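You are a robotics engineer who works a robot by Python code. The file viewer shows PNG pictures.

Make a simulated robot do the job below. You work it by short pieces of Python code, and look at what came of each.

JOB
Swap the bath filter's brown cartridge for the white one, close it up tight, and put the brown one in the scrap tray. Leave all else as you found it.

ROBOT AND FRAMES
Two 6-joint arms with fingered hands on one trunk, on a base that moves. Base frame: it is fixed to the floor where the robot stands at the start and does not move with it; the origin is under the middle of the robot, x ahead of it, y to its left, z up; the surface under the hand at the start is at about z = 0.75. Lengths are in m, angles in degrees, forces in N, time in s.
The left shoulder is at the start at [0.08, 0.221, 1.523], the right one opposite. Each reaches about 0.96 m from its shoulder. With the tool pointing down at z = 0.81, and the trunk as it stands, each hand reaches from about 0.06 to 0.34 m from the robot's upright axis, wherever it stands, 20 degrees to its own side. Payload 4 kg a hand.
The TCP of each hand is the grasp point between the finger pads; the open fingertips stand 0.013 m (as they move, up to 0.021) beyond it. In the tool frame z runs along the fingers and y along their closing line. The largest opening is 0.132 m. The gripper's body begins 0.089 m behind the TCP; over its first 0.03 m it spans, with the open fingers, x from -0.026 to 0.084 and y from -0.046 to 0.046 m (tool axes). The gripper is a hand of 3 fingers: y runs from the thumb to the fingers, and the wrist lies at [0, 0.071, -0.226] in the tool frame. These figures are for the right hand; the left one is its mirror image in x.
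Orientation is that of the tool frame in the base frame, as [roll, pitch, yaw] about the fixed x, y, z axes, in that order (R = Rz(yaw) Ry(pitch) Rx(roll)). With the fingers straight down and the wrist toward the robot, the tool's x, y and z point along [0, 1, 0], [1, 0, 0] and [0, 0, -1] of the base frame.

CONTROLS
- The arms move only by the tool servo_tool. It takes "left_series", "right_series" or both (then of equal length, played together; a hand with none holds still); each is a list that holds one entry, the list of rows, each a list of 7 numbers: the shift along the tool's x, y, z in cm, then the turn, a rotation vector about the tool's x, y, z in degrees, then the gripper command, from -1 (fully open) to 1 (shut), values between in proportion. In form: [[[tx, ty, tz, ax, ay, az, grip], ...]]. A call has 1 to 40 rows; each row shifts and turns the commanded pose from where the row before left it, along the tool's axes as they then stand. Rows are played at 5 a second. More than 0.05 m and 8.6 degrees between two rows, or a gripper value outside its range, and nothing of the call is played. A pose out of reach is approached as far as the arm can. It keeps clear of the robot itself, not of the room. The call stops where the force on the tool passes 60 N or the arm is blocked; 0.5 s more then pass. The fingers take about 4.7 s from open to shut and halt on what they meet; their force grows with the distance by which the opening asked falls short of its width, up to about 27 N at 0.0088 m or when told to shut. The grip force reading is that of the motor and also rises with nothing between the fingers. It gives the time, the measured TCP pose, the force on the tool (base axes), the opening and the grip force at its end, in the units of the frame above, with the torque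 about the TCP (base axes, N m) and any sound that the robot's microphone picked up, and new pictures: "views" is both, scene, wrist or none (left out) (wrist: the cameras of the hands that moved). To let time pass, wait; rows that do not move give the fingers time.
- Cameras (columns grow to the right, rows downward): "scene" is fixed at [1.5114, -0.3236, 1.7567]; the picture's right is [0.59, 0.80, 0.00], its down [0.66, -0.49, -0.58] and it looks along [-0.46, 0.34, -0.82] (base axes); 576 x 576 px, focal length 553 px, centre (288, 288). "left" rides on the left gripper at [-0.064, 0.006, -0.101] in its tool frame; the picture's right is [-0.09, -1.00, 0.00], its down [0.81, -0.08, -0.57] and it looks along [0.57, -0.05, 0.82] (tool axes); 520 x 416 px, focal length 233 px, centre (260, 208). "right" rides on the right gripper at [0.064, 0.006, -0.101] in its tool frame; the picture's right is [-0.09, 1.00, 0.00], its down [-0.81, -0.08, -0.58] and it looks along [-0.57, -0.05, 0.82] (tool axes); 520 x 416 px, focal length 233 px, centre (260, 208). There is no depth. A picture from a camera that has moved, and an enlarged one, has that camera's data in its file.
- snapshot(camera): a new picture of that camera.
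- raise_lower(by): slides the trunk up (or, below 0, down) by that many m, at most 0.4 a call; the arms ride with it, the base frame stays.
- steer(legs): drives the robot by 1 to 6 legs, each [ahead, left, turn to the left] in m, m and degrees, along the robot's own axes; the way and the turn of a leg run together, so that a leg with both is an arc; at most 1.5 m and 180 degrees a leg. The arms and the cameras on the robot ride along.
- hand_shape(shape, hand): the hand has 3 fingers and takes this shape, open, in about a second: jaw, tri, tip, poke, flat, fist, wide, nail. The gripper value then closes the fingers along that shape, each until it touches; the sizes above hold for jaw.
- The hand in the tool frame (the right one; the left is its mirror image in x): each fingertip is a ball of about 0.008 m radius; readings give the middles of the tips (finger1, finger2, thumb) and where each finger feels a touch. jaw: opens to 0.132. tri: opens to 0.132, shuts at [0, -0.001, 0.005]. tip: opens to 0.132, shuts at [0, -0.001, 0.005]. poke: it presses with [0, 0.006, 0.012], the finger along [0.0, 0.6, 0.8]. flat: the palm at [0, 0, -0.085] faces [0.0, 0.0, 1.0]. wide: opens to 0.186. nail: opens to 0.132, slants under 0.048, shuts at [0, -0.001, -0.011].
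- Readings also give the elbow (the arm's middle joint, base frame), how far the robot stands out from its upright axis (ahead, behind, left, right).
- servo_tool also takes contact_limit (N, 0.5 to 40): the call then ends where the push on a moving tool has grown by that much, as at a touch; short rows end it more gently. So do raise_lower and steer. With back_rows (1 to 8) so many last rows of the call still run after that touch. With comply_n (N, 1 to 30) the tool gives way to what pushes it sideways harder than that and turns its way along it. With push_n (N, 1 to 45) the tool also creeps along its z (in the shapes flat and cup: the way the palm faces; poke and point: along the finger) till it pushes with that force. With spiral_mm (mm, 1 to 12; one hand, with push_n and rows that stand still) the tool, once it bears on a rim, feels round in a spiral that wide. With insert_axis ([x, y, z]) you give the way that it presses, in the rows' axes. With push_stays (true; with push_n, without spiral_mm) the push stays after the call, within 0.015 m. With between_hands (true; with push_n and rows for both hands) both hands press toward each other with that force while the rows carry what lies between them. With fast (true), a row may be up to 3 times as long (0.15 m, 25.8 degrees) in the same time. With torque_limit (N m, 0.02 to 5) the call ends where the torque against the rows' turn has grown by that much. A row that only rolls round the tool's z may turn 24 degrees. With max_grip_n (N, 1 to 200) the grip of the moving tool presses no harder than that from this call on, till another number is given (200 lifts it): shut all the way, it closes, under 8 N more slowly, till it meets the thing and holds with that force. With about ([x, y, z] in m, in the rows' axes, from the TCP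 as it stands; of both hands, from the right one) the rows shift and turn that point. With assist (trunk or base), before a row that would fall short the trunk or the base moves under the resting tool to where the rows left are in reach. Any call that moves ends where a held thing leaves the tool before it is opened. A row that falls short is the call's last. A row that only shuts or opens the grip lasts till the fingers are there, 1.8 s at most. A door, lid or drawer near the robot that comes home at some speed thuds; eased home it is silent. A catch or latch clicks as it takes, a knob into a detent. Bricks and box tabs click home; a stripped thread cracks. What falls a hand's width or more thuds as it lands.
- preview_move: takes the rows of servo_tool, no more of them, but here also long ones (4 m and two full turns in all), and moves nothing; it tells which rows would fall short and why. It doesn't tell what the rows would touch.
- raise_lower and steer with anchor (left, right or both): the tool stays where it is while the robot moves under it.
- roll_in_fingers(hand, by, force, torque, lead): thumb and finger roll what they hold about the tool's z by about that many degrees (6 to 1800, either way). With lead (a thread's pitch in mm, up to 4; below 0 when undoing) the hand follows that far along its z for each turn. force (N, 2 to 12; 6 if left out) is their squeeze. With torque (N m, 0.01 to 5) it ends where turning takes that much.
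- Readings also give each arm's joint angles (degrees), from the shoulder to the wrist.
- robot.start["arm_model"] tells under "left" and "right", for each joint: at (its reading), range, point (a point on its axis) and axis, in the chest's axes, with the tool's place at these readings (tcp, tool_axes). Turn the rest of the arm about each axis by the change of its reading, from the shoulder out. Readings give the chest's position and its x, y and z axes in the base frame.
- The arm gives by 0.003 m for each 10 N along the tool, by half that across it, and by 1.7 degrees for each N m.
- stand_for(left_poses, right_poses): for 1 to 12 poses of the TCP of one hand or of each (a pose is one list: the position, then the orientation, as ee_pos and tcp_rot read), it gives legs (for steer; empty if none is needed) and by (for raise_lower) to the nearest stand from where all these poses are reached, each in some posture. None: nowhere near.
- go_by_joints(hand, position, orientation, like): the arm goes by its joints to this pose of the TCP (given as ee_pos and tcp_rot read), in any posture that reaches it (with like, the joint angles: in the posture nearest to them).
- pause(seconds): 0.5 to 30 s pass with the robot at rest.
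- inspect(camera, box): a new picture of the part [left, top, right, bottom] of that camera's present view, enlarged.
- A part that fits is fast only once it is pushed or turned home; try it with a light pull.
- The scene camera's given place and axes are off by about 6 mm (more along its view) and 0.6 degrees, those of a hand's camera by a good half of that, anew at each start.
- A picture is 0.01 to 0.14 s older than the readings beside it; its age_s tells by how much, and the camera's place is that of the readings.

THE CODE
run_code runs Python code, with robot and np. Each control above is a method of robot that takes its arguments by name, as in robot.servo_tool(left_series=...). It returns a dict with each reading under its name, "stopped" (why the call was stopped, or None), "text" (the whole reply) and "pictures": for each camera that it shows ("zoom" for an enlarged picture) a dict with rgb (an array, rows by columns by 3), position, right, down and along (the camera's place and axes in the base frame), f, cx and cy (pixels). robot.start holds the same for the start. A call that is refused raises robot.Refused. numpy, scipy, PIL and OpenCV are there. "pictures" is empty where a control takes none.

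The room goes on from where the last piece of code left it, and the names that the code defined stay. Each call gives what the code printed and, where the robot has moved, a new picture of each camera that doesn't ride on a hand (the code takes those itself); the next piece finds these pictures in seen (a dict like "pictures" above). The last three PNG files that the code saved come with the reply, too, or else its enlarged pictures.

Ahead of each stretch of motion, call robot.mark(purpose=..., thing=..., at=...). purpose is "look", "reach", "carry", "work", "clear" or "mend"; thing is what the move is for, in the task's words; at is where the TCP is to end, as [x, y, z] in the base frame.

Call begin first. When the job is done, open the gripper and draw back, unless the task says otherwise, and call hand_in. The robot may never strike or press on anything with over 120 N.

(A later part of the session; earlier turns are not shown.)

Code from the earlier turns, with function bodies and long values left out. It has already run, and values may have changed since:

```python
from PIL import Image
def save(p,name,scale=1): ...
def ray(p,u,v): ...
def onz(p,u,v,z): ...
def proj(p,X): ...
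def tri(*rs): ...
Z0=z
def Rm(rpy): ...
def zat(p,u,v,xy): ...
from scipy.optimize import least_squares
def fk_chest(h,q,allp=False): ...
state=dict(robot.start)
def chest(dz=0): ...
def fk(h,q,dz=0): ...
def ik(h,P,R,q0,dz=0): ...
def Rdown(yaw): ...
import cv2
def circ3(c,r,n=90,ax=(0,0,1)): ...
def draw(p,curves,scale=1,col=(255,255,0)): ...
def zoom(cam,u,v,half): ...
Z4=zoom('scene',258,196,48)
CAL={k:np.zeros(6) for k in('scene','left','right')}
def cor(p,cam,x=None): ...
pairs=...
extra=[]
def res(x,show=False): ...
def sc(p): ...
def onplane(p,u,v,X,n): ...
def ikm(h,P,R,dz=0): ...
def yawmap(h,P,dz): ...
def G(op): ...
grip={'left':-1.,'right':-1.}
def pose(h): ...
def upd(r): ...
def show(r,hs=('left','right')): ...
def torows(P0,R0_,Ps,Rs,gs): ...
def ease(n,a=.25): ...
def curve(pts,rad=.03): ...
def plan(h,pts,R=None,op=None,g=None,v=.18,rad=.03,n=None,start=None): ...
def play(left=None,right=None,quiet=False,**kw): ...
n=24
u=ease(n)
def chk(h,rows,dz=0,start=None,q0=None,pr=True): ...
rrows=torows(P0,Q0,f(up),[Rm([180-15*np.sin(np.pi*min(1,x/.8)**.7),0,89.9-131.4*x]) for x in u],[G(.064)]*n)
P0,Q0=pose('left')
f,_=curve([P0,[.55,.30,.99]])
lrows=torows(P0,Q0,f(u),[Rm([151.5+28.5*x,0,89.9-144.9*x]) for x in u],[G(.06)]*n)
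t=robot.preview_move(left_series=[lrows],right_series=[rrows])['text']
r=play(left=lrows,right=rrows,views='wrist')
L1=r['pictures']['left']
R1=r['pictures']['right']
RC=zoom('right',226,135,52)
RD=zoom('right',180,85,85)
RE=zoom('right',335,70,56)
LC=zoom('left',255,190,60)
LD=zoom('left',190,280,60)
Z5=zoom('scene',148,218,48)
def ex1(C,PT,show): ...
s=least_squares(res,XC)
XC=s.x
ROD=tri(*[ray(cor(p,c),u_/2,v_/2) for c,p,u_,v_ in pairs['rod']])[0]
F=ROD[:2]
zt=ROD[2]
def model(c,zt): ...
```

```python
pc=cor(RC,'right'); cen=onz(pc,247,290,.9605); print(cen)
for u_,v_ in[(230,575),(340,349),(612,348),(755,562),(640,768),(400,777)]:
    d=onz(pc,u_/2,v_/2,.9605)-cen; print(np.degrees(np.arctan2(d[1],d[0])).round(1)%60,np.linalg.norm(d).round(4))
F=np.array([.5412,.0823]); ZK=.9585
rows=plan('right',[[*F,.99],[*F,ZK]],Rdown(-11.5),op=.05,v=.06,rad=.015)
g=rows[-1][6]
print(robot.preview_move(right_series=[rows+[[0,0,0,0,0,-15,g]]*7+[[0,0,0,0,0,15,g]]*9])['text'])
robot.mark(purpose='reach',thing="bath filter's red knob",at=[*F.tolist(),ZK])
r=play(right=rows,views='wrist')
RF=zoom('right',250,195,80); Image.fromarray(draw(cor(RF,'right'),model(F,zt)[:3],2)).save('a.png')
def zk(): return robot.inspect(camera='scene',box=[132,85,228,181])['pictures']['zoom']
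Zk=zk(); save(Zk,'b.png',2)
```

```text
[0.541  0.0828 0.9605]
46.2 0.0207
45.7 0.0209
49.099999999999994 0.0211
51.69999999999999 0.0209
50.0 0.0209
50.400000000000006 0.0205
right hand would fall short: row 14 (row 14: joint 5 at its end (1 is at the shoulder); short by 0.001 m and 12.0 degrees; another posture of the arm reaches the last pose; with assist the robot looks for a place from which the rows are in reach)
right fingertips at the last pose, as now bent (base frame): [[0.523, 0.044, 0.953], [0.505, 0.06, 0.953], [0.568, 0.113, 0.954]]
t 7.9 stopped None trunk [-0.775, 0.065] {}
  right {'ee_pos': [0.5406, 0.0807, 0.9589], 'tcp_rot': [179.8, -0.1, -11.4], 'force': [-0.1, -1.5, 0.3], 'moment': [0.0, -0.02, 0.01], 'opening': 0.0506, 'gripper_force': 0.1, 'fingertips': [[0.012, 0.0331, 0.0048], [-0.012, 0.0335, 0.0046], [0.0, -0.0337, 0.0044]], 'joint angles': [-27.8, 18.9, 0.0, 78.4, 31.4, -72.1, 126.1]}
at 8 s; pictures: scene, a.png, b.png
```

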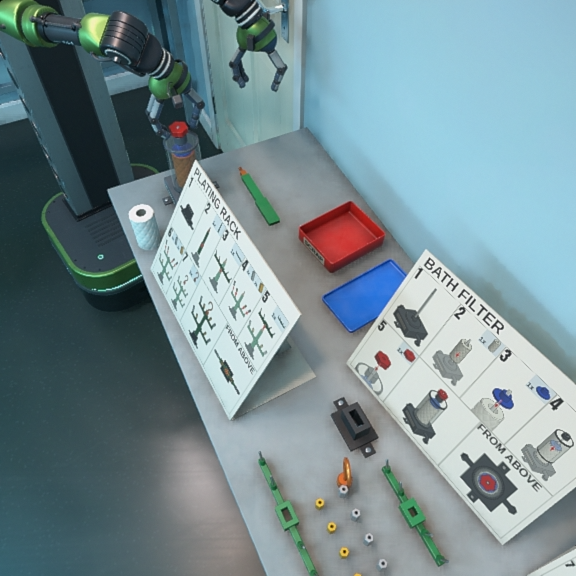

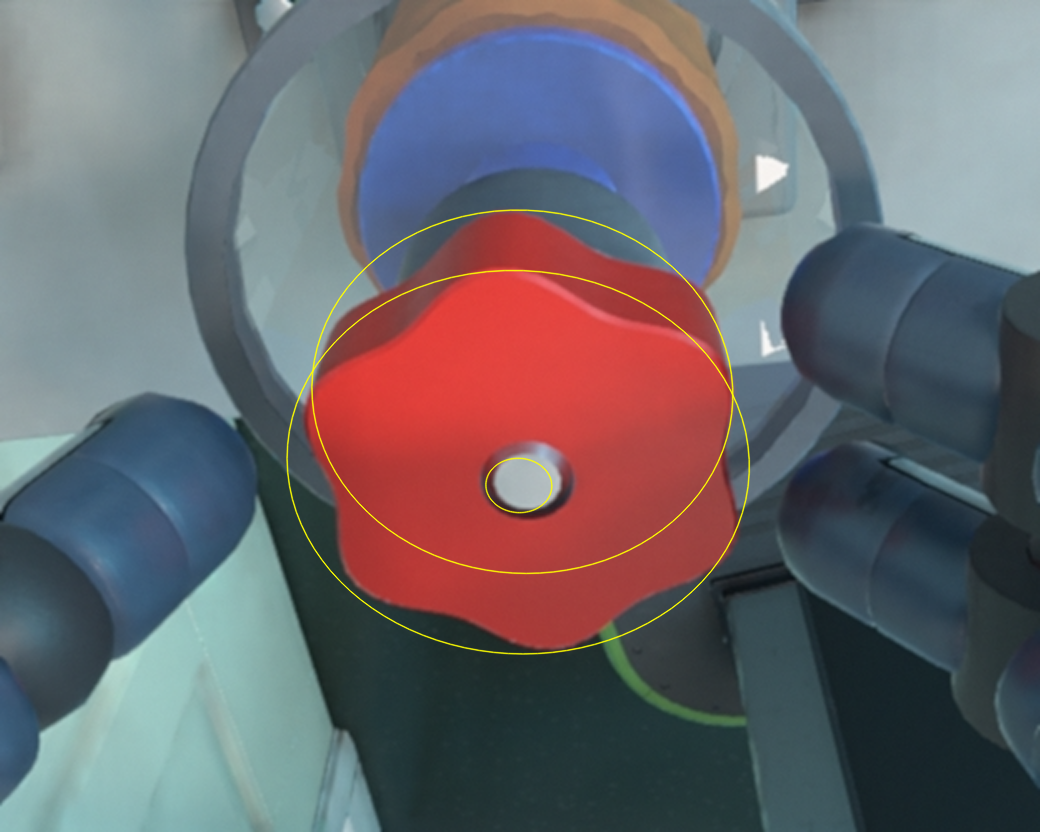

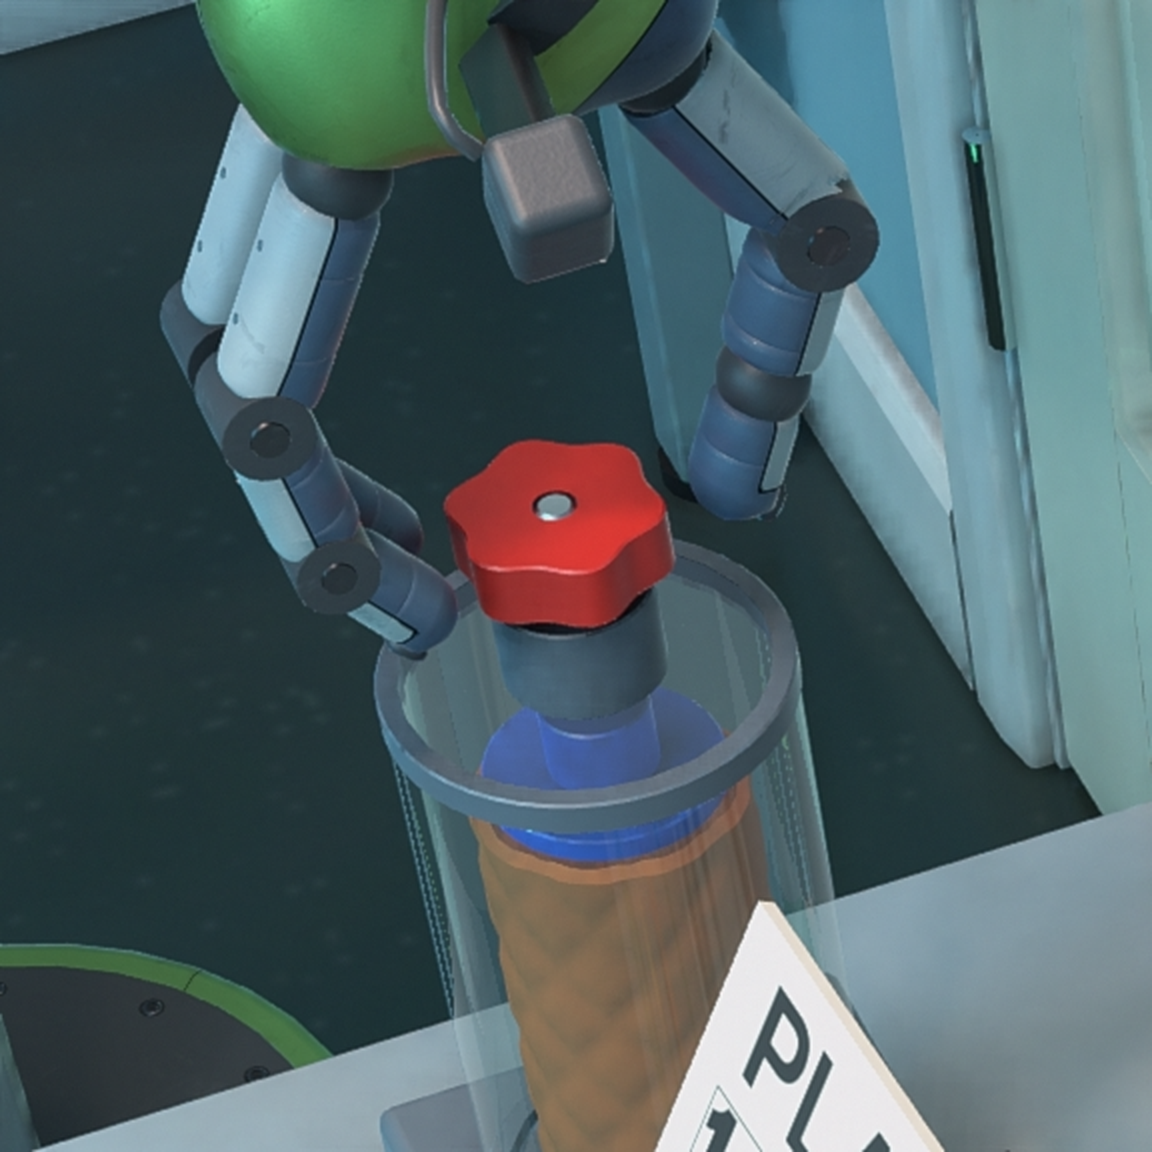

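```python
F=np.array([.5412,.0817])
robot.mark(purpose='work',thing="bath filter's red knob (unscrew)",at=[*F.tolist(),ZK])
P0,Q0=pose('right')
rows=torows(P0,Q0,[np.array([*F,ZK])],[Rdown(-11.5)],[G(.026)])+[[0]*6+[G(.026)]]*4
r=play(right=rows,max_grip_n=27)
g=grip['right']
r=play(right=[[0,0,0,0,0,-4,g]]*2,torque_limit=1.5); print(r['text'])
RF=zoom('right',250,195,80); Image.fromarray(draw(cor(RF,'right'),model(F,zt)[:3],2)).save('a.png')
```

```text
t 9.1 stopped None trunk [-0.775, 0.065] {}
  right {'ee_pos': [0.5413, 0.0827, 0.957], 'tcp_rot': [179.7, -0.1, -11.5], 'force': [1.6, 1.4, -0.3], 'mean force': [0.63, 0.08, -0.16], 'moment': [-0.06, 0.0, -0.02], 'opening': 0.036, 'gripper_force': 26.9, 'fingertips': [[0.0124, 0.0247, 0.005], [-0.0115, 0.0255, 0.0047], [-0.0007, -0.0245, 0.0029]], 'touch': [[0.0097, 0.0204, 0.0047], [-0.0092, 0.0197, 0.0051], [0.0003, -0.0188, 0.0031]], 'joint angles': [-27.8, 19.0, 0.0, 78.1, 31.2, -71.9, 126.1]}
t 10.5 stopped None trunk [-0.775, 0.065] {}
  right {'ee_pos': [0.5412, 0.0828, 0.9572], 'tcp_rot': [179.9, -0.1, -3.4], 'force': [0.5, -1.7, -0.4], 'moment': [-0.09, 0.0, -0.03], 'opening': 0.036, 'gripper_force': 26.7, 'fingertips': [[0.0124, 0.0247, 0.005], [-0.0115, 0.0255, 0.0047], [-0.0007, -0.0245, 0.0029]], 'touch': [[0.0097, 0.02, 0.0051], [-0.0101, 0.0208, 0.0056], [-0.001, -0.0195, 0.0034]], 'joint angles': [-27.2, 20.4, 0.0, 76.0, 34.6, -76.1, 118.1]}
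time_s: 10.5
left_ee_pos: [0.5493, 0.2978, 0.9885]
left_tcp_rot: [-179.9, -0.1, -54.8]
left_force: [0.6, -0.1, 0.0]
left_moment: [0.02, -0.01, 0.01]
left_opening: 0.0595
left_gripper_force: 0.1
left_shape: jaw
left_fingertips: [[-0.0116, 0.0376, 0.0055], [0.0124, 0.0376, 0.0043], [0.0004, -0.0398, 0.0045]]
left_joint angles: [5.0, 5.1, 0.0, 102.0, -19.9, -72.0, -149.6]
left_elbow: [0.1502, 0.2269, 1.1476]
right_ee_pos: [0.5412, 0.0828, 0.9572]
right_tcp_rot: [179.9, -0.1, -3.4]
right_force: [0.5, -1.7, -0.4]
right_moment: [-0.09, 0.0, -0.03]
right_opening: 0.036
right_gripper_force: 26.7
right_shape: jaw
right_fingertips: [[0.0124, 0.0247, 0.005], [-0.0115, 0.0255, 0.0047], [-0.0007, -0.0245, 0.0029]]
right_touch: [[0.0097, 0.02, 0.0051], [-0.0101, 0.0208, 0.0056], [-0.001, -0.0195, 0.0034]]
right_joint angles: [-27.2, 20.4, 0.0, 76.0, 34.6, -76.1, 118.1]
right_elbow: [0.228, -0.1446, 1.186]
right joints allow a turn about the tool's z of: [40.0, -80.0]
trunk travel left (down, up): [-0.775, 0.065]
robot x, y, heading: [-0.0017, -0.0003, -0.1]
stands out: [0.631, 0.29, 0.373, 0.316]
chest position: [0.0041, 0.0011, 1.5218]
chest axes: [[1.0, 0.0, -0.0027], [0.0, 1.0, -0.0006], [0.0027, 0.0006, 1.0]]
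at 10 s; pictures: scene, a.png
```

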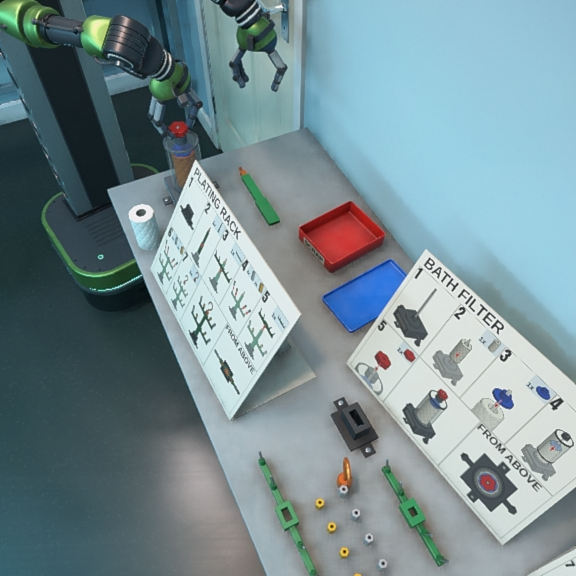

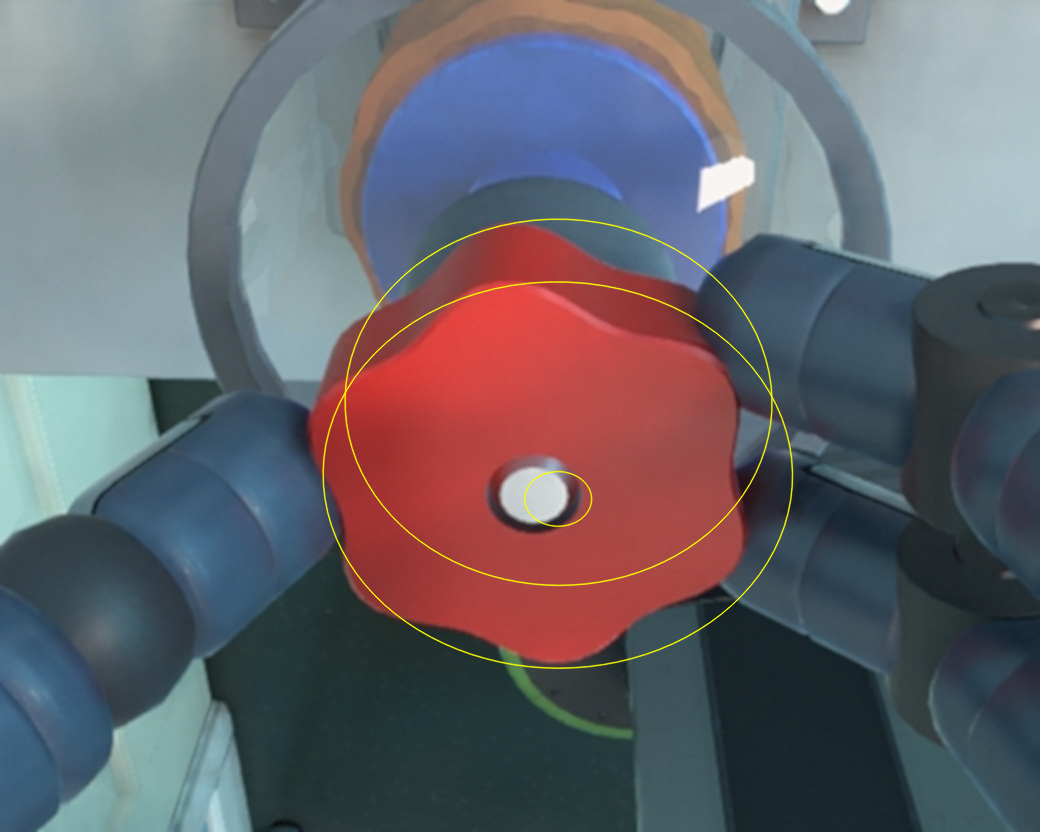

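```python
r=play(right=[[0,0,0,0,0,a,g] for a in(-14,-20,-20,-16,-10)])
RF=zoom('right',250,195,80); save(RF,'a.png',2)
def zk(): return robot.inspect(camera='scene',box=[132,85,228,181])['pictures']['zoom']
Zk1=zk(); save(Zk1,'b.png',2)
turned=88
```

```text
t 11.9 stopped None trunk [-0.775, 0.065] {}
  right {'ee_pos': [0.54, 0.0821, 0.9573], 'tcp_rot': [-179.8, -0.1, 76.3], 'force': [-5.0, -4.1, -1.0], 'moment': [-0.01, -0.08, -0.06], 'opening': 0.0357, 'gripper_force': 27.3, 'fingertips': [[0.0116, 0.0241, 0.0055], [-0.0115, 0.0255, 0.0047], [-0.0007, -0.0245, 0.0029]], 'touch': [[0.0103, 0.0198, 0.0049], [-0.01, 0.0205, 0.0052], [-0.0004, -0.0188, 0.002]], 'joint angles': [-28.5, 38.0, 0.0, 47.3, 28.3, -114.3, 47.1]}
at 12 s; pictures: scene, a.png, b.png
```

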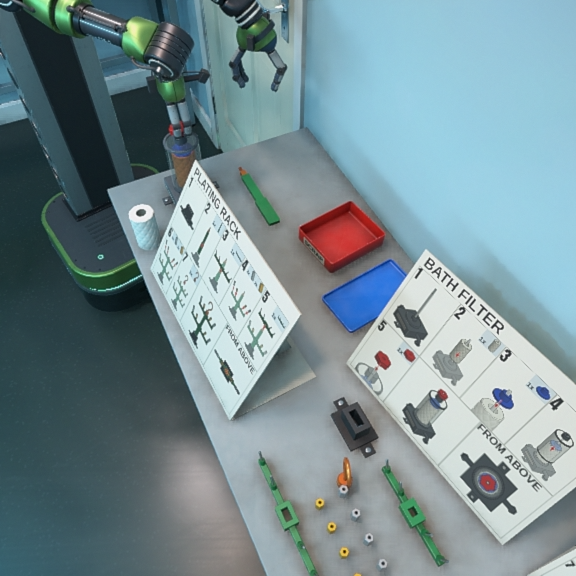

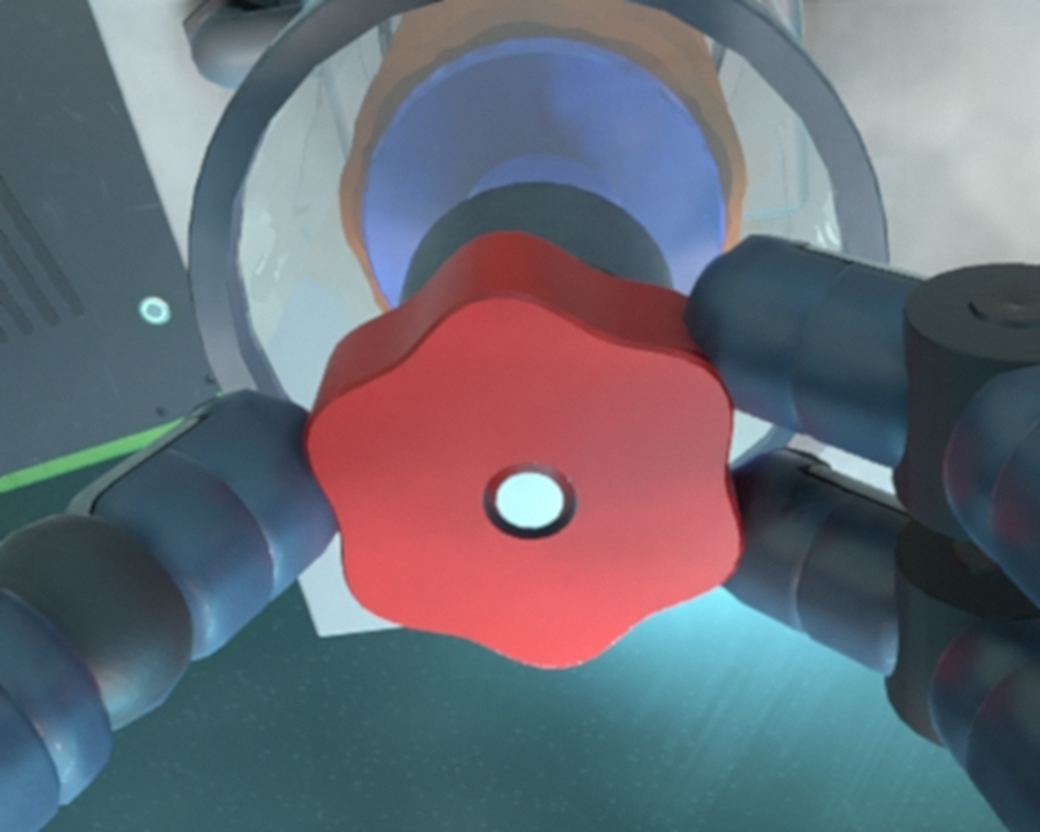

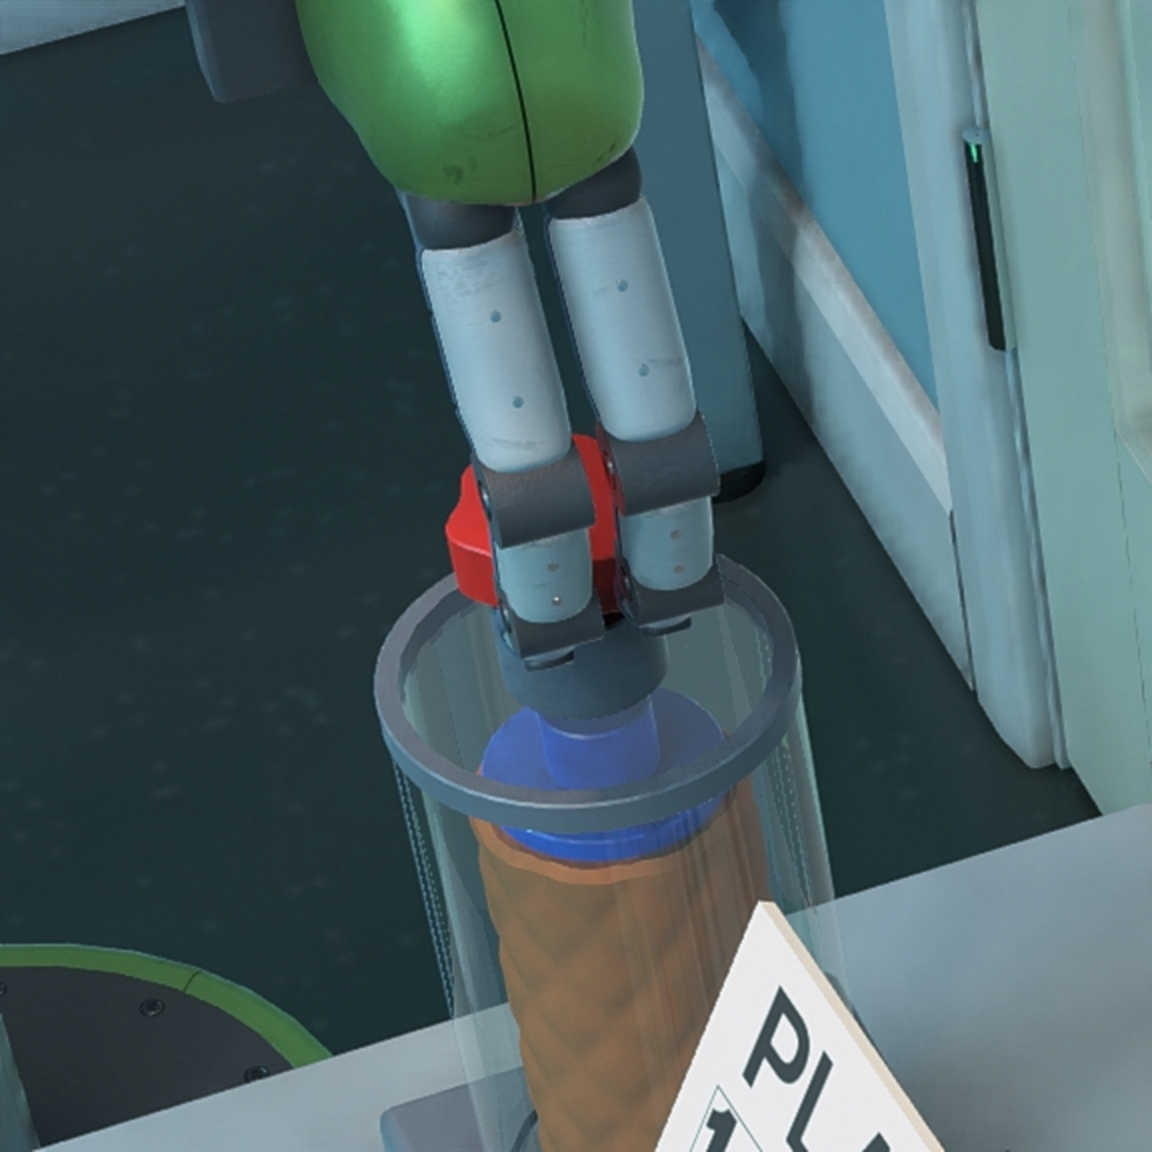

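```python
for up in(0,-1.4):
    print(robot.preview_move(right_series=[[[0,0,0,0,0,20,g],[0,0,up,0,0,0,g]]+[[0,0,0,0,0,-2,g]]*16])['text'].split('\n')[0])
    print(robot.preview_move(right_series=[[[0,0,0,0,0,22,g]]*5+[[0,0,up,0,0,0,g]]+[[0,0,0,0,0,2,g]]*14])['text'].split('\n')[0])
```

```text
right hand would fall short: row 18 (row 18: joint 5 at its end (1 is at the shoulder); short by 0.004 m and 2.0 degrees; no clear posture reaches the last pose from here; it does with the base 0.45 m ahead and 0.0 to the left; it does with the tool turned by [10.0, -11.0, 0.0] degrees about the base axes; with assist the robot looks for a place from which the rows are in reach)
right hand would fall short: row 17, 18, 19, 20 (row 17: joint 6 at its end (1 is at the shoulder); short by 0.002 m and 4.0 degrees; the last pose is in reach with the trunk moved by 0.05 m; with assist the robot looks for a place from which the rows are in reach)
right hand would fall short: row 13, 14, 15, 16, 17, 18 (row 13: joint 5 at its end (1 is at the shoulder); short by 0.004 m and 4.0 degrees; the last pose is in reach with the trunk moved by 0.05 m; with assist the robot looks for a place from which the rows are in reach)
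right hand would fall short: row 17, 18, 19, 20 (row 17: joint 6 at its end (1 is at the shoulder); short by 0.002 m and 4.0 degrees; the last pose is in reach with the trunk moved by 0.05 m; with assist the robot looks for a place from which the rows are in reach)
at 12 s; pictures: scene
```

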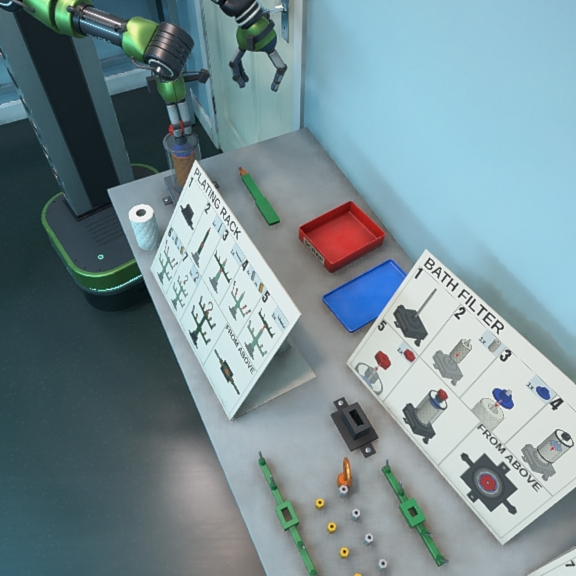

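```python
gO=G(.05); gC=G(.030)
def un_cycle(lift,last=14,dxy=(0,0)):
    rows=[[0]*6+[gO]]+[[0,0,0,0,0,a,gO] for a in(16,24,24,24,24)]+[[dxy[0]*100,dxy[1]*100,-lift*100,0,0,8,gO]]
    rows+=[[0]*6+[gC]]+[[0,0,0,0,0,-a,gC] for a in(14,23,23,23,23,last)]
    return rows
def brief(r,h='right'): print(r['time_s'],r['stopped'],r[h+'_ee_pos'],r[h+'_tcp_rot'],'F',r[h+'_force'],r.get(h+'_mean force'),'M',r[h+'_moment'],r[h+'_opening'],r[h+'_gripper_force'],[l for l in r['text'].split('\n') if not l.startswith(('left','right','time_s','trunk','robot x','stands','chest'))])
KP=[RF]
for i in range(3):
    r=play(right=un_cycle(.0004,10 if i==0 else 14),quiet=True,max_grip_n=15); brief(r); turned+=116 if i==0 else 120
    KP.append(zoom('right',250,195,80))
    if r['stopped']: break
save(KP[-1],'a.png',2); Zk2=zk(); save(Zk2,'b.png',2)
```

```text
17.9 None [0.5394, 0.0797, 0.9596] [-179.9, 0.0, 72.3] F [-4.6, -9.0, 3.3] None M [-0.03, 0.0, -0.05] 0.0361 14.1 []
24.7 None [0.5406, 0.0804, 0.9597] [-179.8, 0.1, 72.4] F [-3.0, -8.8, 1.6] None M [-0.03, -0.06, -0.06] 0.0361 14.9 []
30.2 None [0.5399, 0.0804, 0.9601] [-179.9, 0.2, 72.1] F [-4.8, -8.2, -0.5] None M [-0.05, -0.04, -0.07] 0.0362 15.5 []
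at 30 s; pictures: scene, a.png, b.png
```

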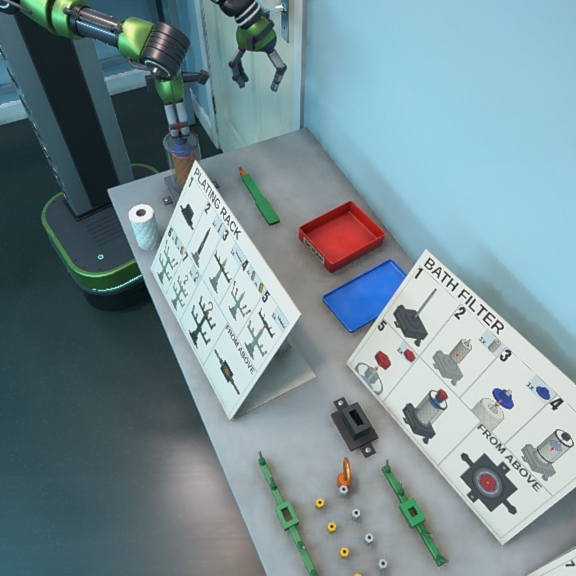

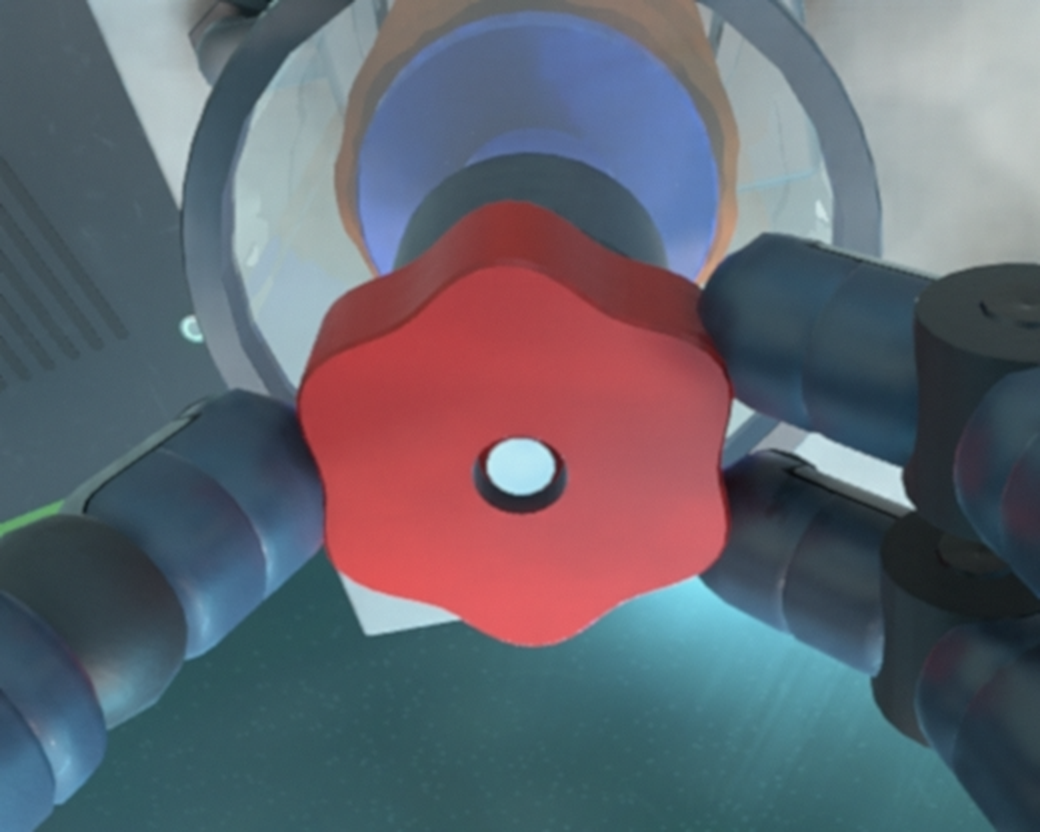

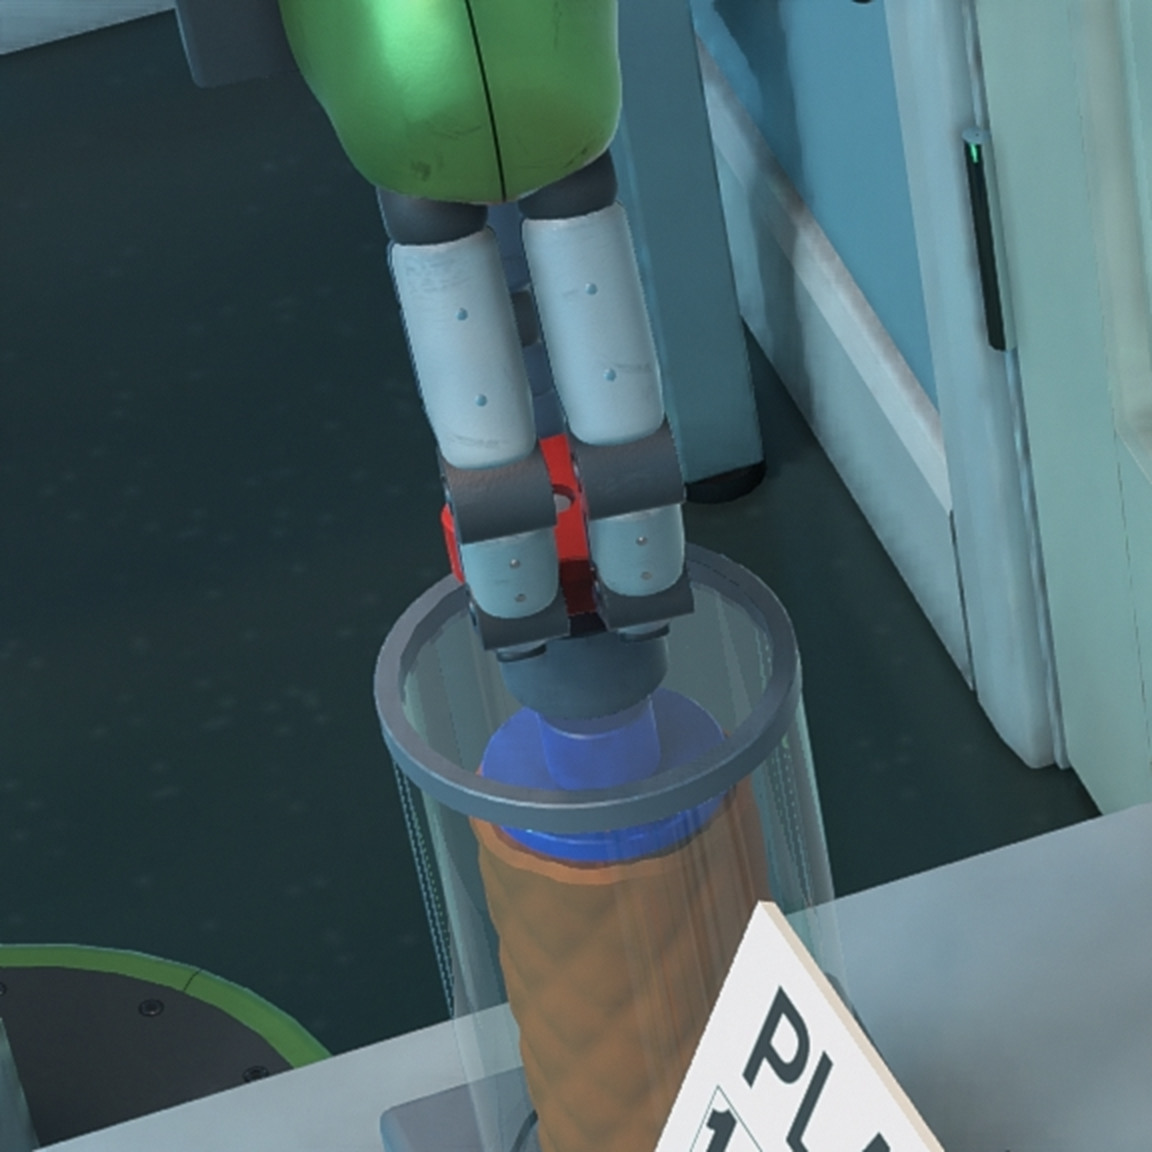

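```python
def txy(d,yaw): return (Rdown(yaw).T@np.array([*d,0]))[:2]
for i in range(3):
    rows=un_cycle(.00035,dxy=txy([.0001,-.0013],-39.7) if i==0 else (0,0))+un_cycle(.00035)
    r=play(right=rows,quiet=True); brief(r); turned+=240
    if r['stopped']: break
KP.append(zoom('right',250,195,80))
save(KP[-1],'a.png',2); Zk2=zk(); save(Zk2,'b.png',2); print(turned)
```

```text
41.4 None [0.5409, 0.0805, 0.9611] [-179.7, 0.1, 72.4] F [-1.0, -5.4, 0.1] None M [-0.04, -0.05, -0.05] 0.0354 15.4 []
51.6 None [0.5412, 0.0825, 0.9605] [-179.8, 0.2, 72.6] F [-3.4, -6.2, 1.2] None M [-0.03, -0.02, -0.07] 0.0344 14.8 []
62.2 None [0.5415, 0.0828, 0.961] [-179.6, 0.0, 72.4] F [-3.2, -4.3, 1.0] None M [-0.04, -0.07, -0.09] 0.035 14.9 []
1164
at 62 s; pictures: scene, a.png, b.png
```

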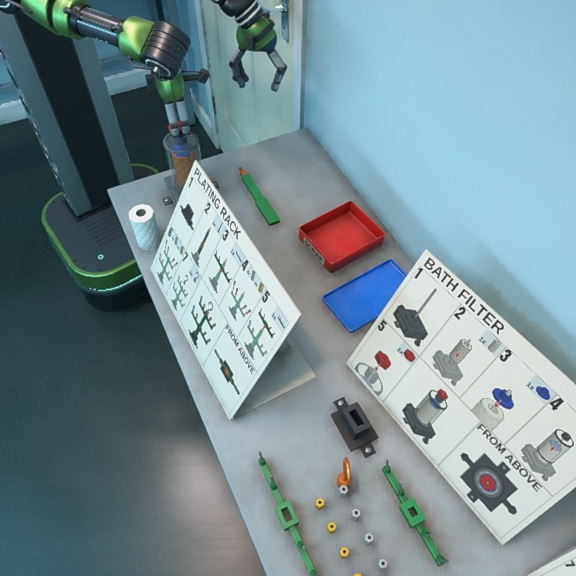

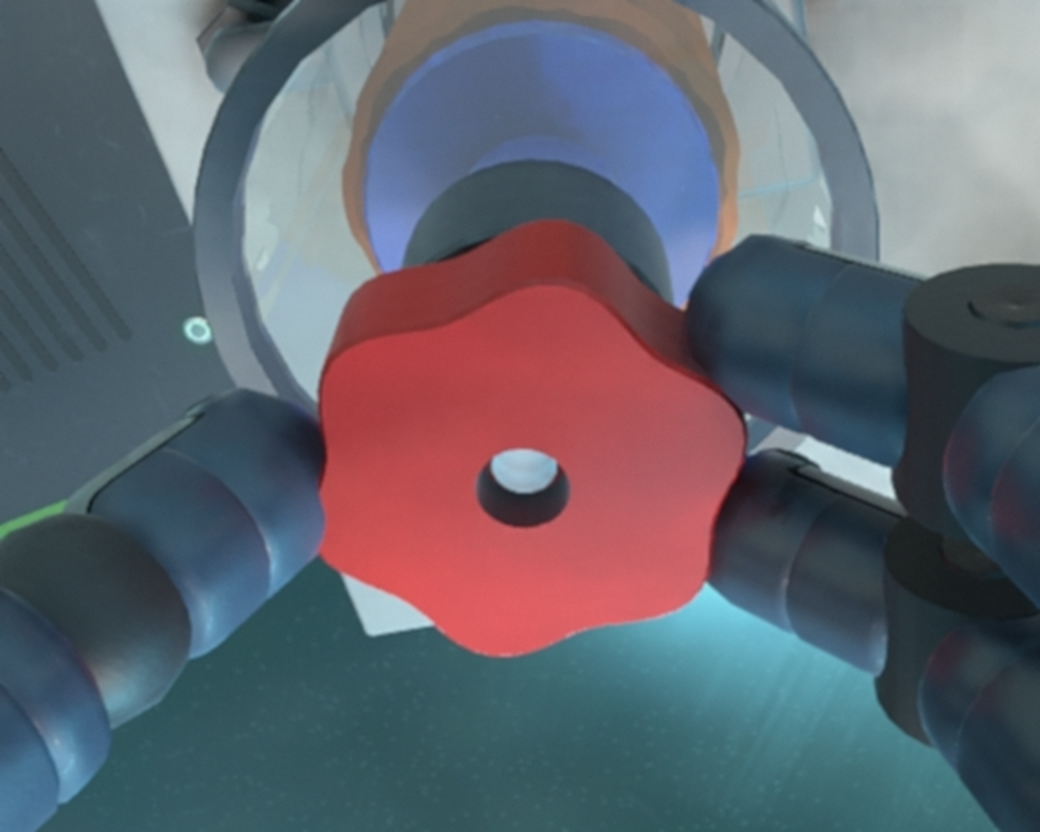

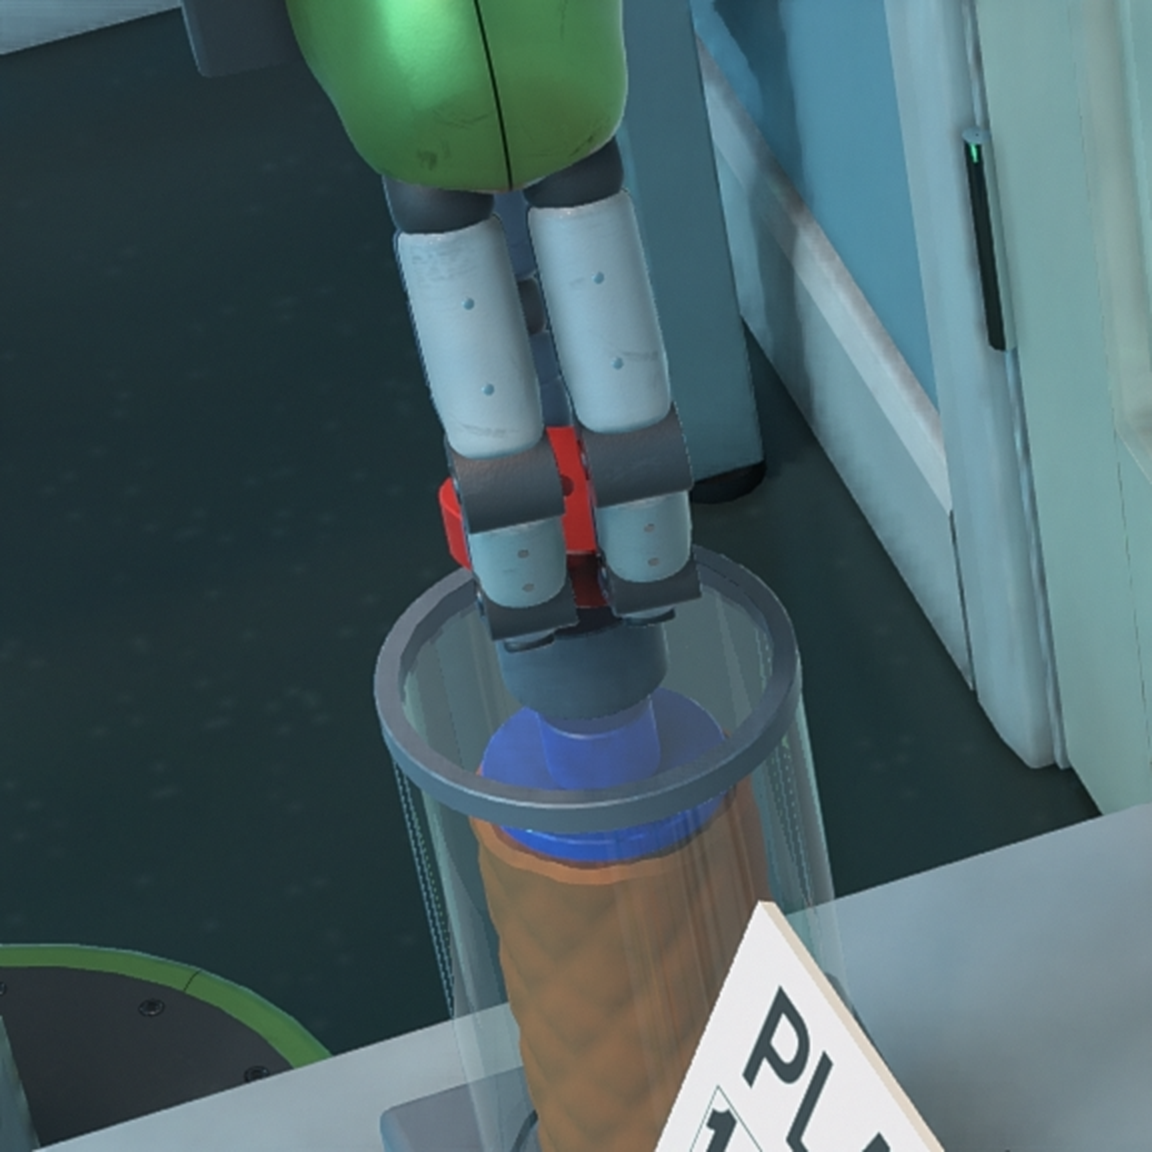

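```python
def depth(p,ring,flat):
    pc=cor(p,'right'); X=onz(pc,flat[0]/2,flat[1]/2,zt); Y,_=zat(pc,ring[0]/2,ring[1]/2,X); return X,(Y[2]-zt)*1000
print(depth(KP[0],(530,500),(530,500)),depth(KP[3],(520,475),(521,467)),depth(KP[4],(523,487),(524,465)))
print([zat(sc(Zk2),554/2,v/2,F)[0] for v in(507,497,485)])
a=np.asarray(Zk['rgb'])[200:330,210:350];b=np.asarray(Zk2['rgb'])[200:330,210:350]
Image.fromarray(cv2.resize(np.hstack([a,b]),None,fx=5,fy=5,interpolation=cv2.INTER_CUBIC)).save('a.png')
```

```text
(array([0.5405, 0.0807, 0.9612]), np.float64(0.0)) (array([0.5398, 0.0803, 0.9612]), np.float64(1.2894861175332117)) (array([0.5395, 0.0825, 0.9612]), np.float64(3.566997914396186))
[array([0.5411, 0.0814, 0.9605]), array([0.5412, 0.0817, 0.9627]), array([0.5414, 0.0821, 0.9654])]
at 62 s; pictures: a.png
```

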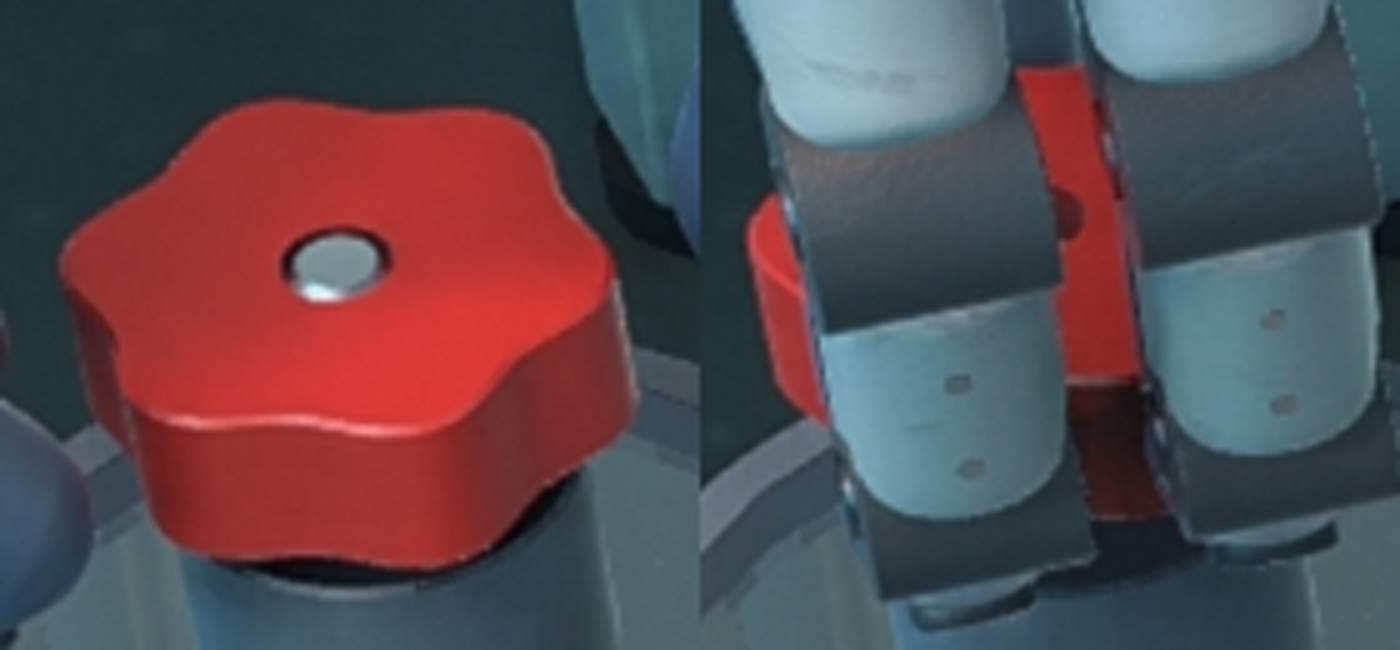

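```python
for i in range(4):
    rows=un_cycle(.00046,dxy=txy([-.0001,-.0006],-39.7) if i==0 else (0,0))+un_cycle(.00046)
    r=play(right=rows,quiet=True); brief(r); turned+=240
    if r['stopped']: break
KP.append(zoom('right',250,195,80))
save(KP[-1],'a.png',2); Zk2=zk(); print(turned)
def cmpk():
    a=np.asarray(Zk['rgb'])[180:330,210:350];b=np.asarray(Zk2['rgb'])[180:330,210:350]
    Image.fromarray(cv2.resize(np.hstack([a,b]),None,fx=5,fy=5,interpolation=cv2.INTER_CUBIC)).save('b.png')
cmpk()
```

```text
72.6 None [0.5405, 0.0798, 0.9629] [-179.8, 0.1, 72.4] F [-4.8, -4.1, 0.8] None M [0.0, 0.01, -0.03] 0.035 14.6 []
83.4 None [0.5399, 0.0818, 0.9637] [-179.9, -0.3, 72.6] F [-2.7, -2.5, 1.0] None M [0.01, -0.03, -0.04] 0.0355 16.0 []
93.3 None [0.5396, 0.0807, 0.9652] [-179.8, 0.1, 72.3] F [-2.7, -2.0, 0.4] None M [-0.04, 0.03, -0.01] 0.0349 14.7 []
103.1 None [0.5415, 0.0811, 0.9663] [-179.9, 0.0, 72.4] F [1.2, -1.8, 1.2] None M [-0.04, -0.01, 0.0] 0.0352 15.2 []
2124
at 103 s; pictures: scene, a.png, b.png
```

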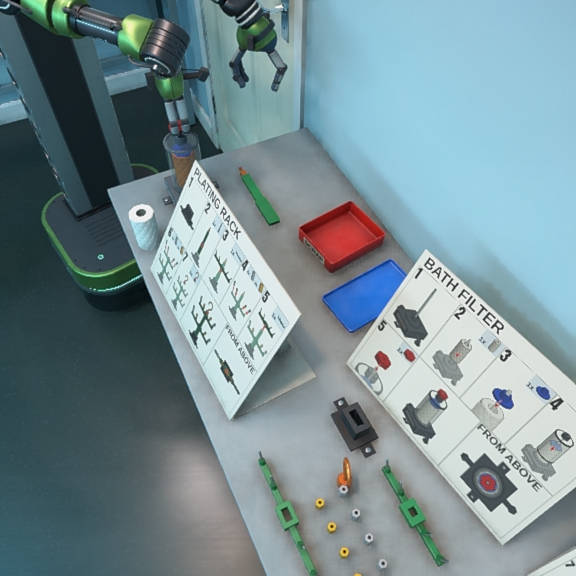

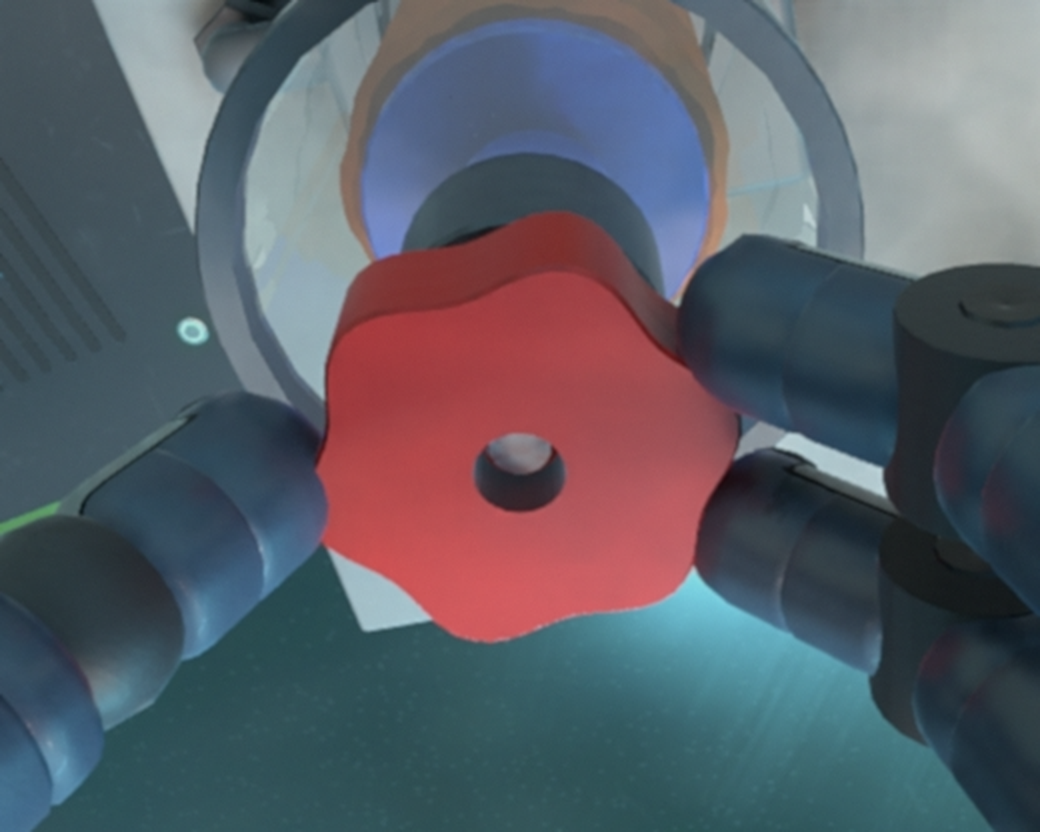

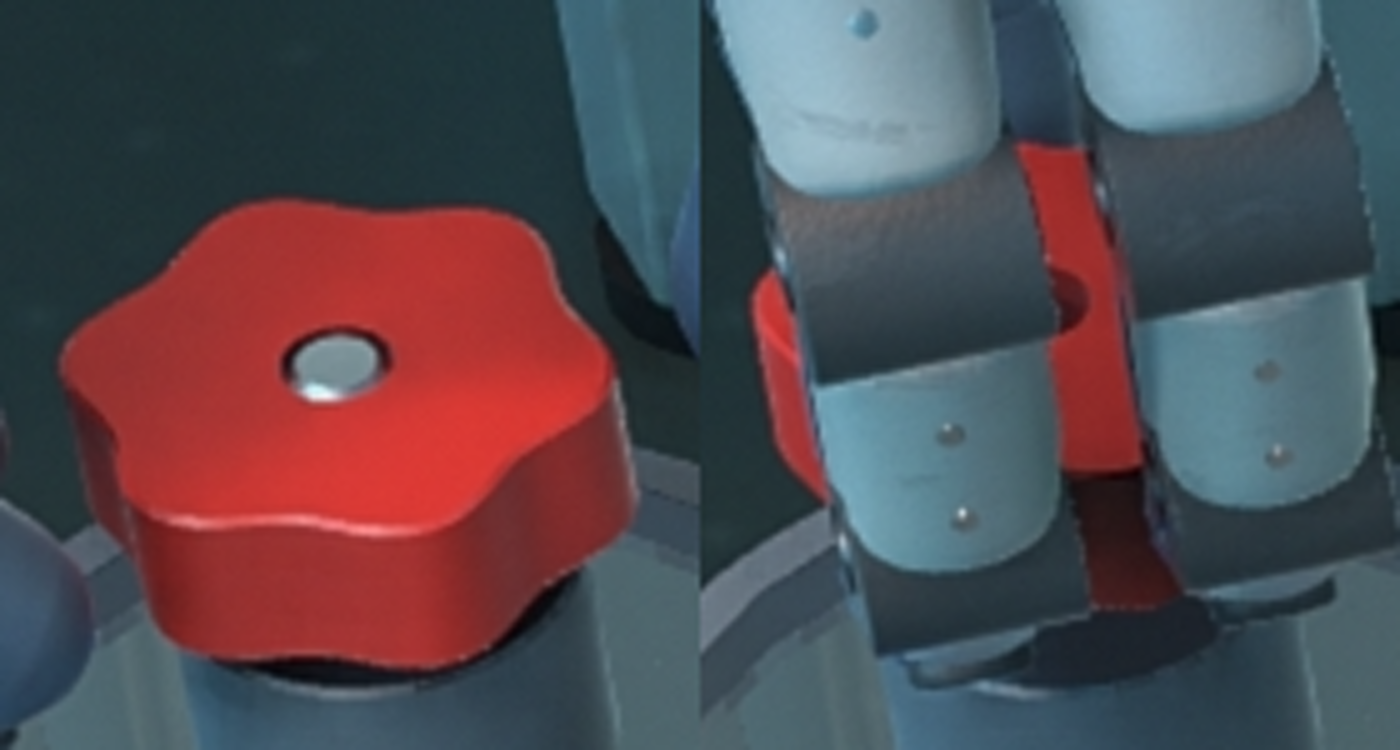

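```python
print(state['right_touch'],state['right_fingertips'])
KOFF=np.array([.5404,.0809,.9657]); KPoff=KP[-1]; Zkoff=Zk2
robot.mark(purpose='carry',thing="bath filter's red knob",at=[.5404,.0809,.986])
r=play(right=[[0,0,-.3,0,0,1,gC]]*2+[[0,0,-.47,0,0,3,gC]]*3,contact_limit=8)
KP.append(zoom('right',250,195,80)); save(KP[-1],'a.png',2); Zk2=zk(); save(Zk2,'b.png',2)
```

```text
[[0.0092, 0.0194, 0.0044], [-0.0083, 0.0189, 0.005], [-0.0004, -0.0198, 0.0032]] [[0.012, 0.0237, 0.0049], [-0.0119, 0.0236, 0.0043], [0.0001, -0.0255, 0.0022]]
t 105.3 stopped None trunk [-0.775, 0.065] {}
  right {'ee_pos': [0.541, 0.0813, 0.9851], 'tcp_rot': [179.9, 0.1, 61.6], 'force': [-0.5, 0.6, 0.3], 'moment': [0.0, -0.01, 0.0], 'opening': 0.0352, 'gripper_force': 14.9, 'fingertips': [[0.012, 0.0237, 0.0049], [-0.0119, 0.0236, 0.0043], [0.0001, -0.0255, 0.0022]], 'touch': [[0.0092, 0.0192, 0.0049], [-0.0079, 0.0183, 0.0054], [-0.0009, -0.0204, 0.0033]], 'joint angles': [-27.2, 34.2, 0.0, 58.5, 35.3, -113.5, 64.1]}
at 105 s; pictures: scene, a.png, b.png
```

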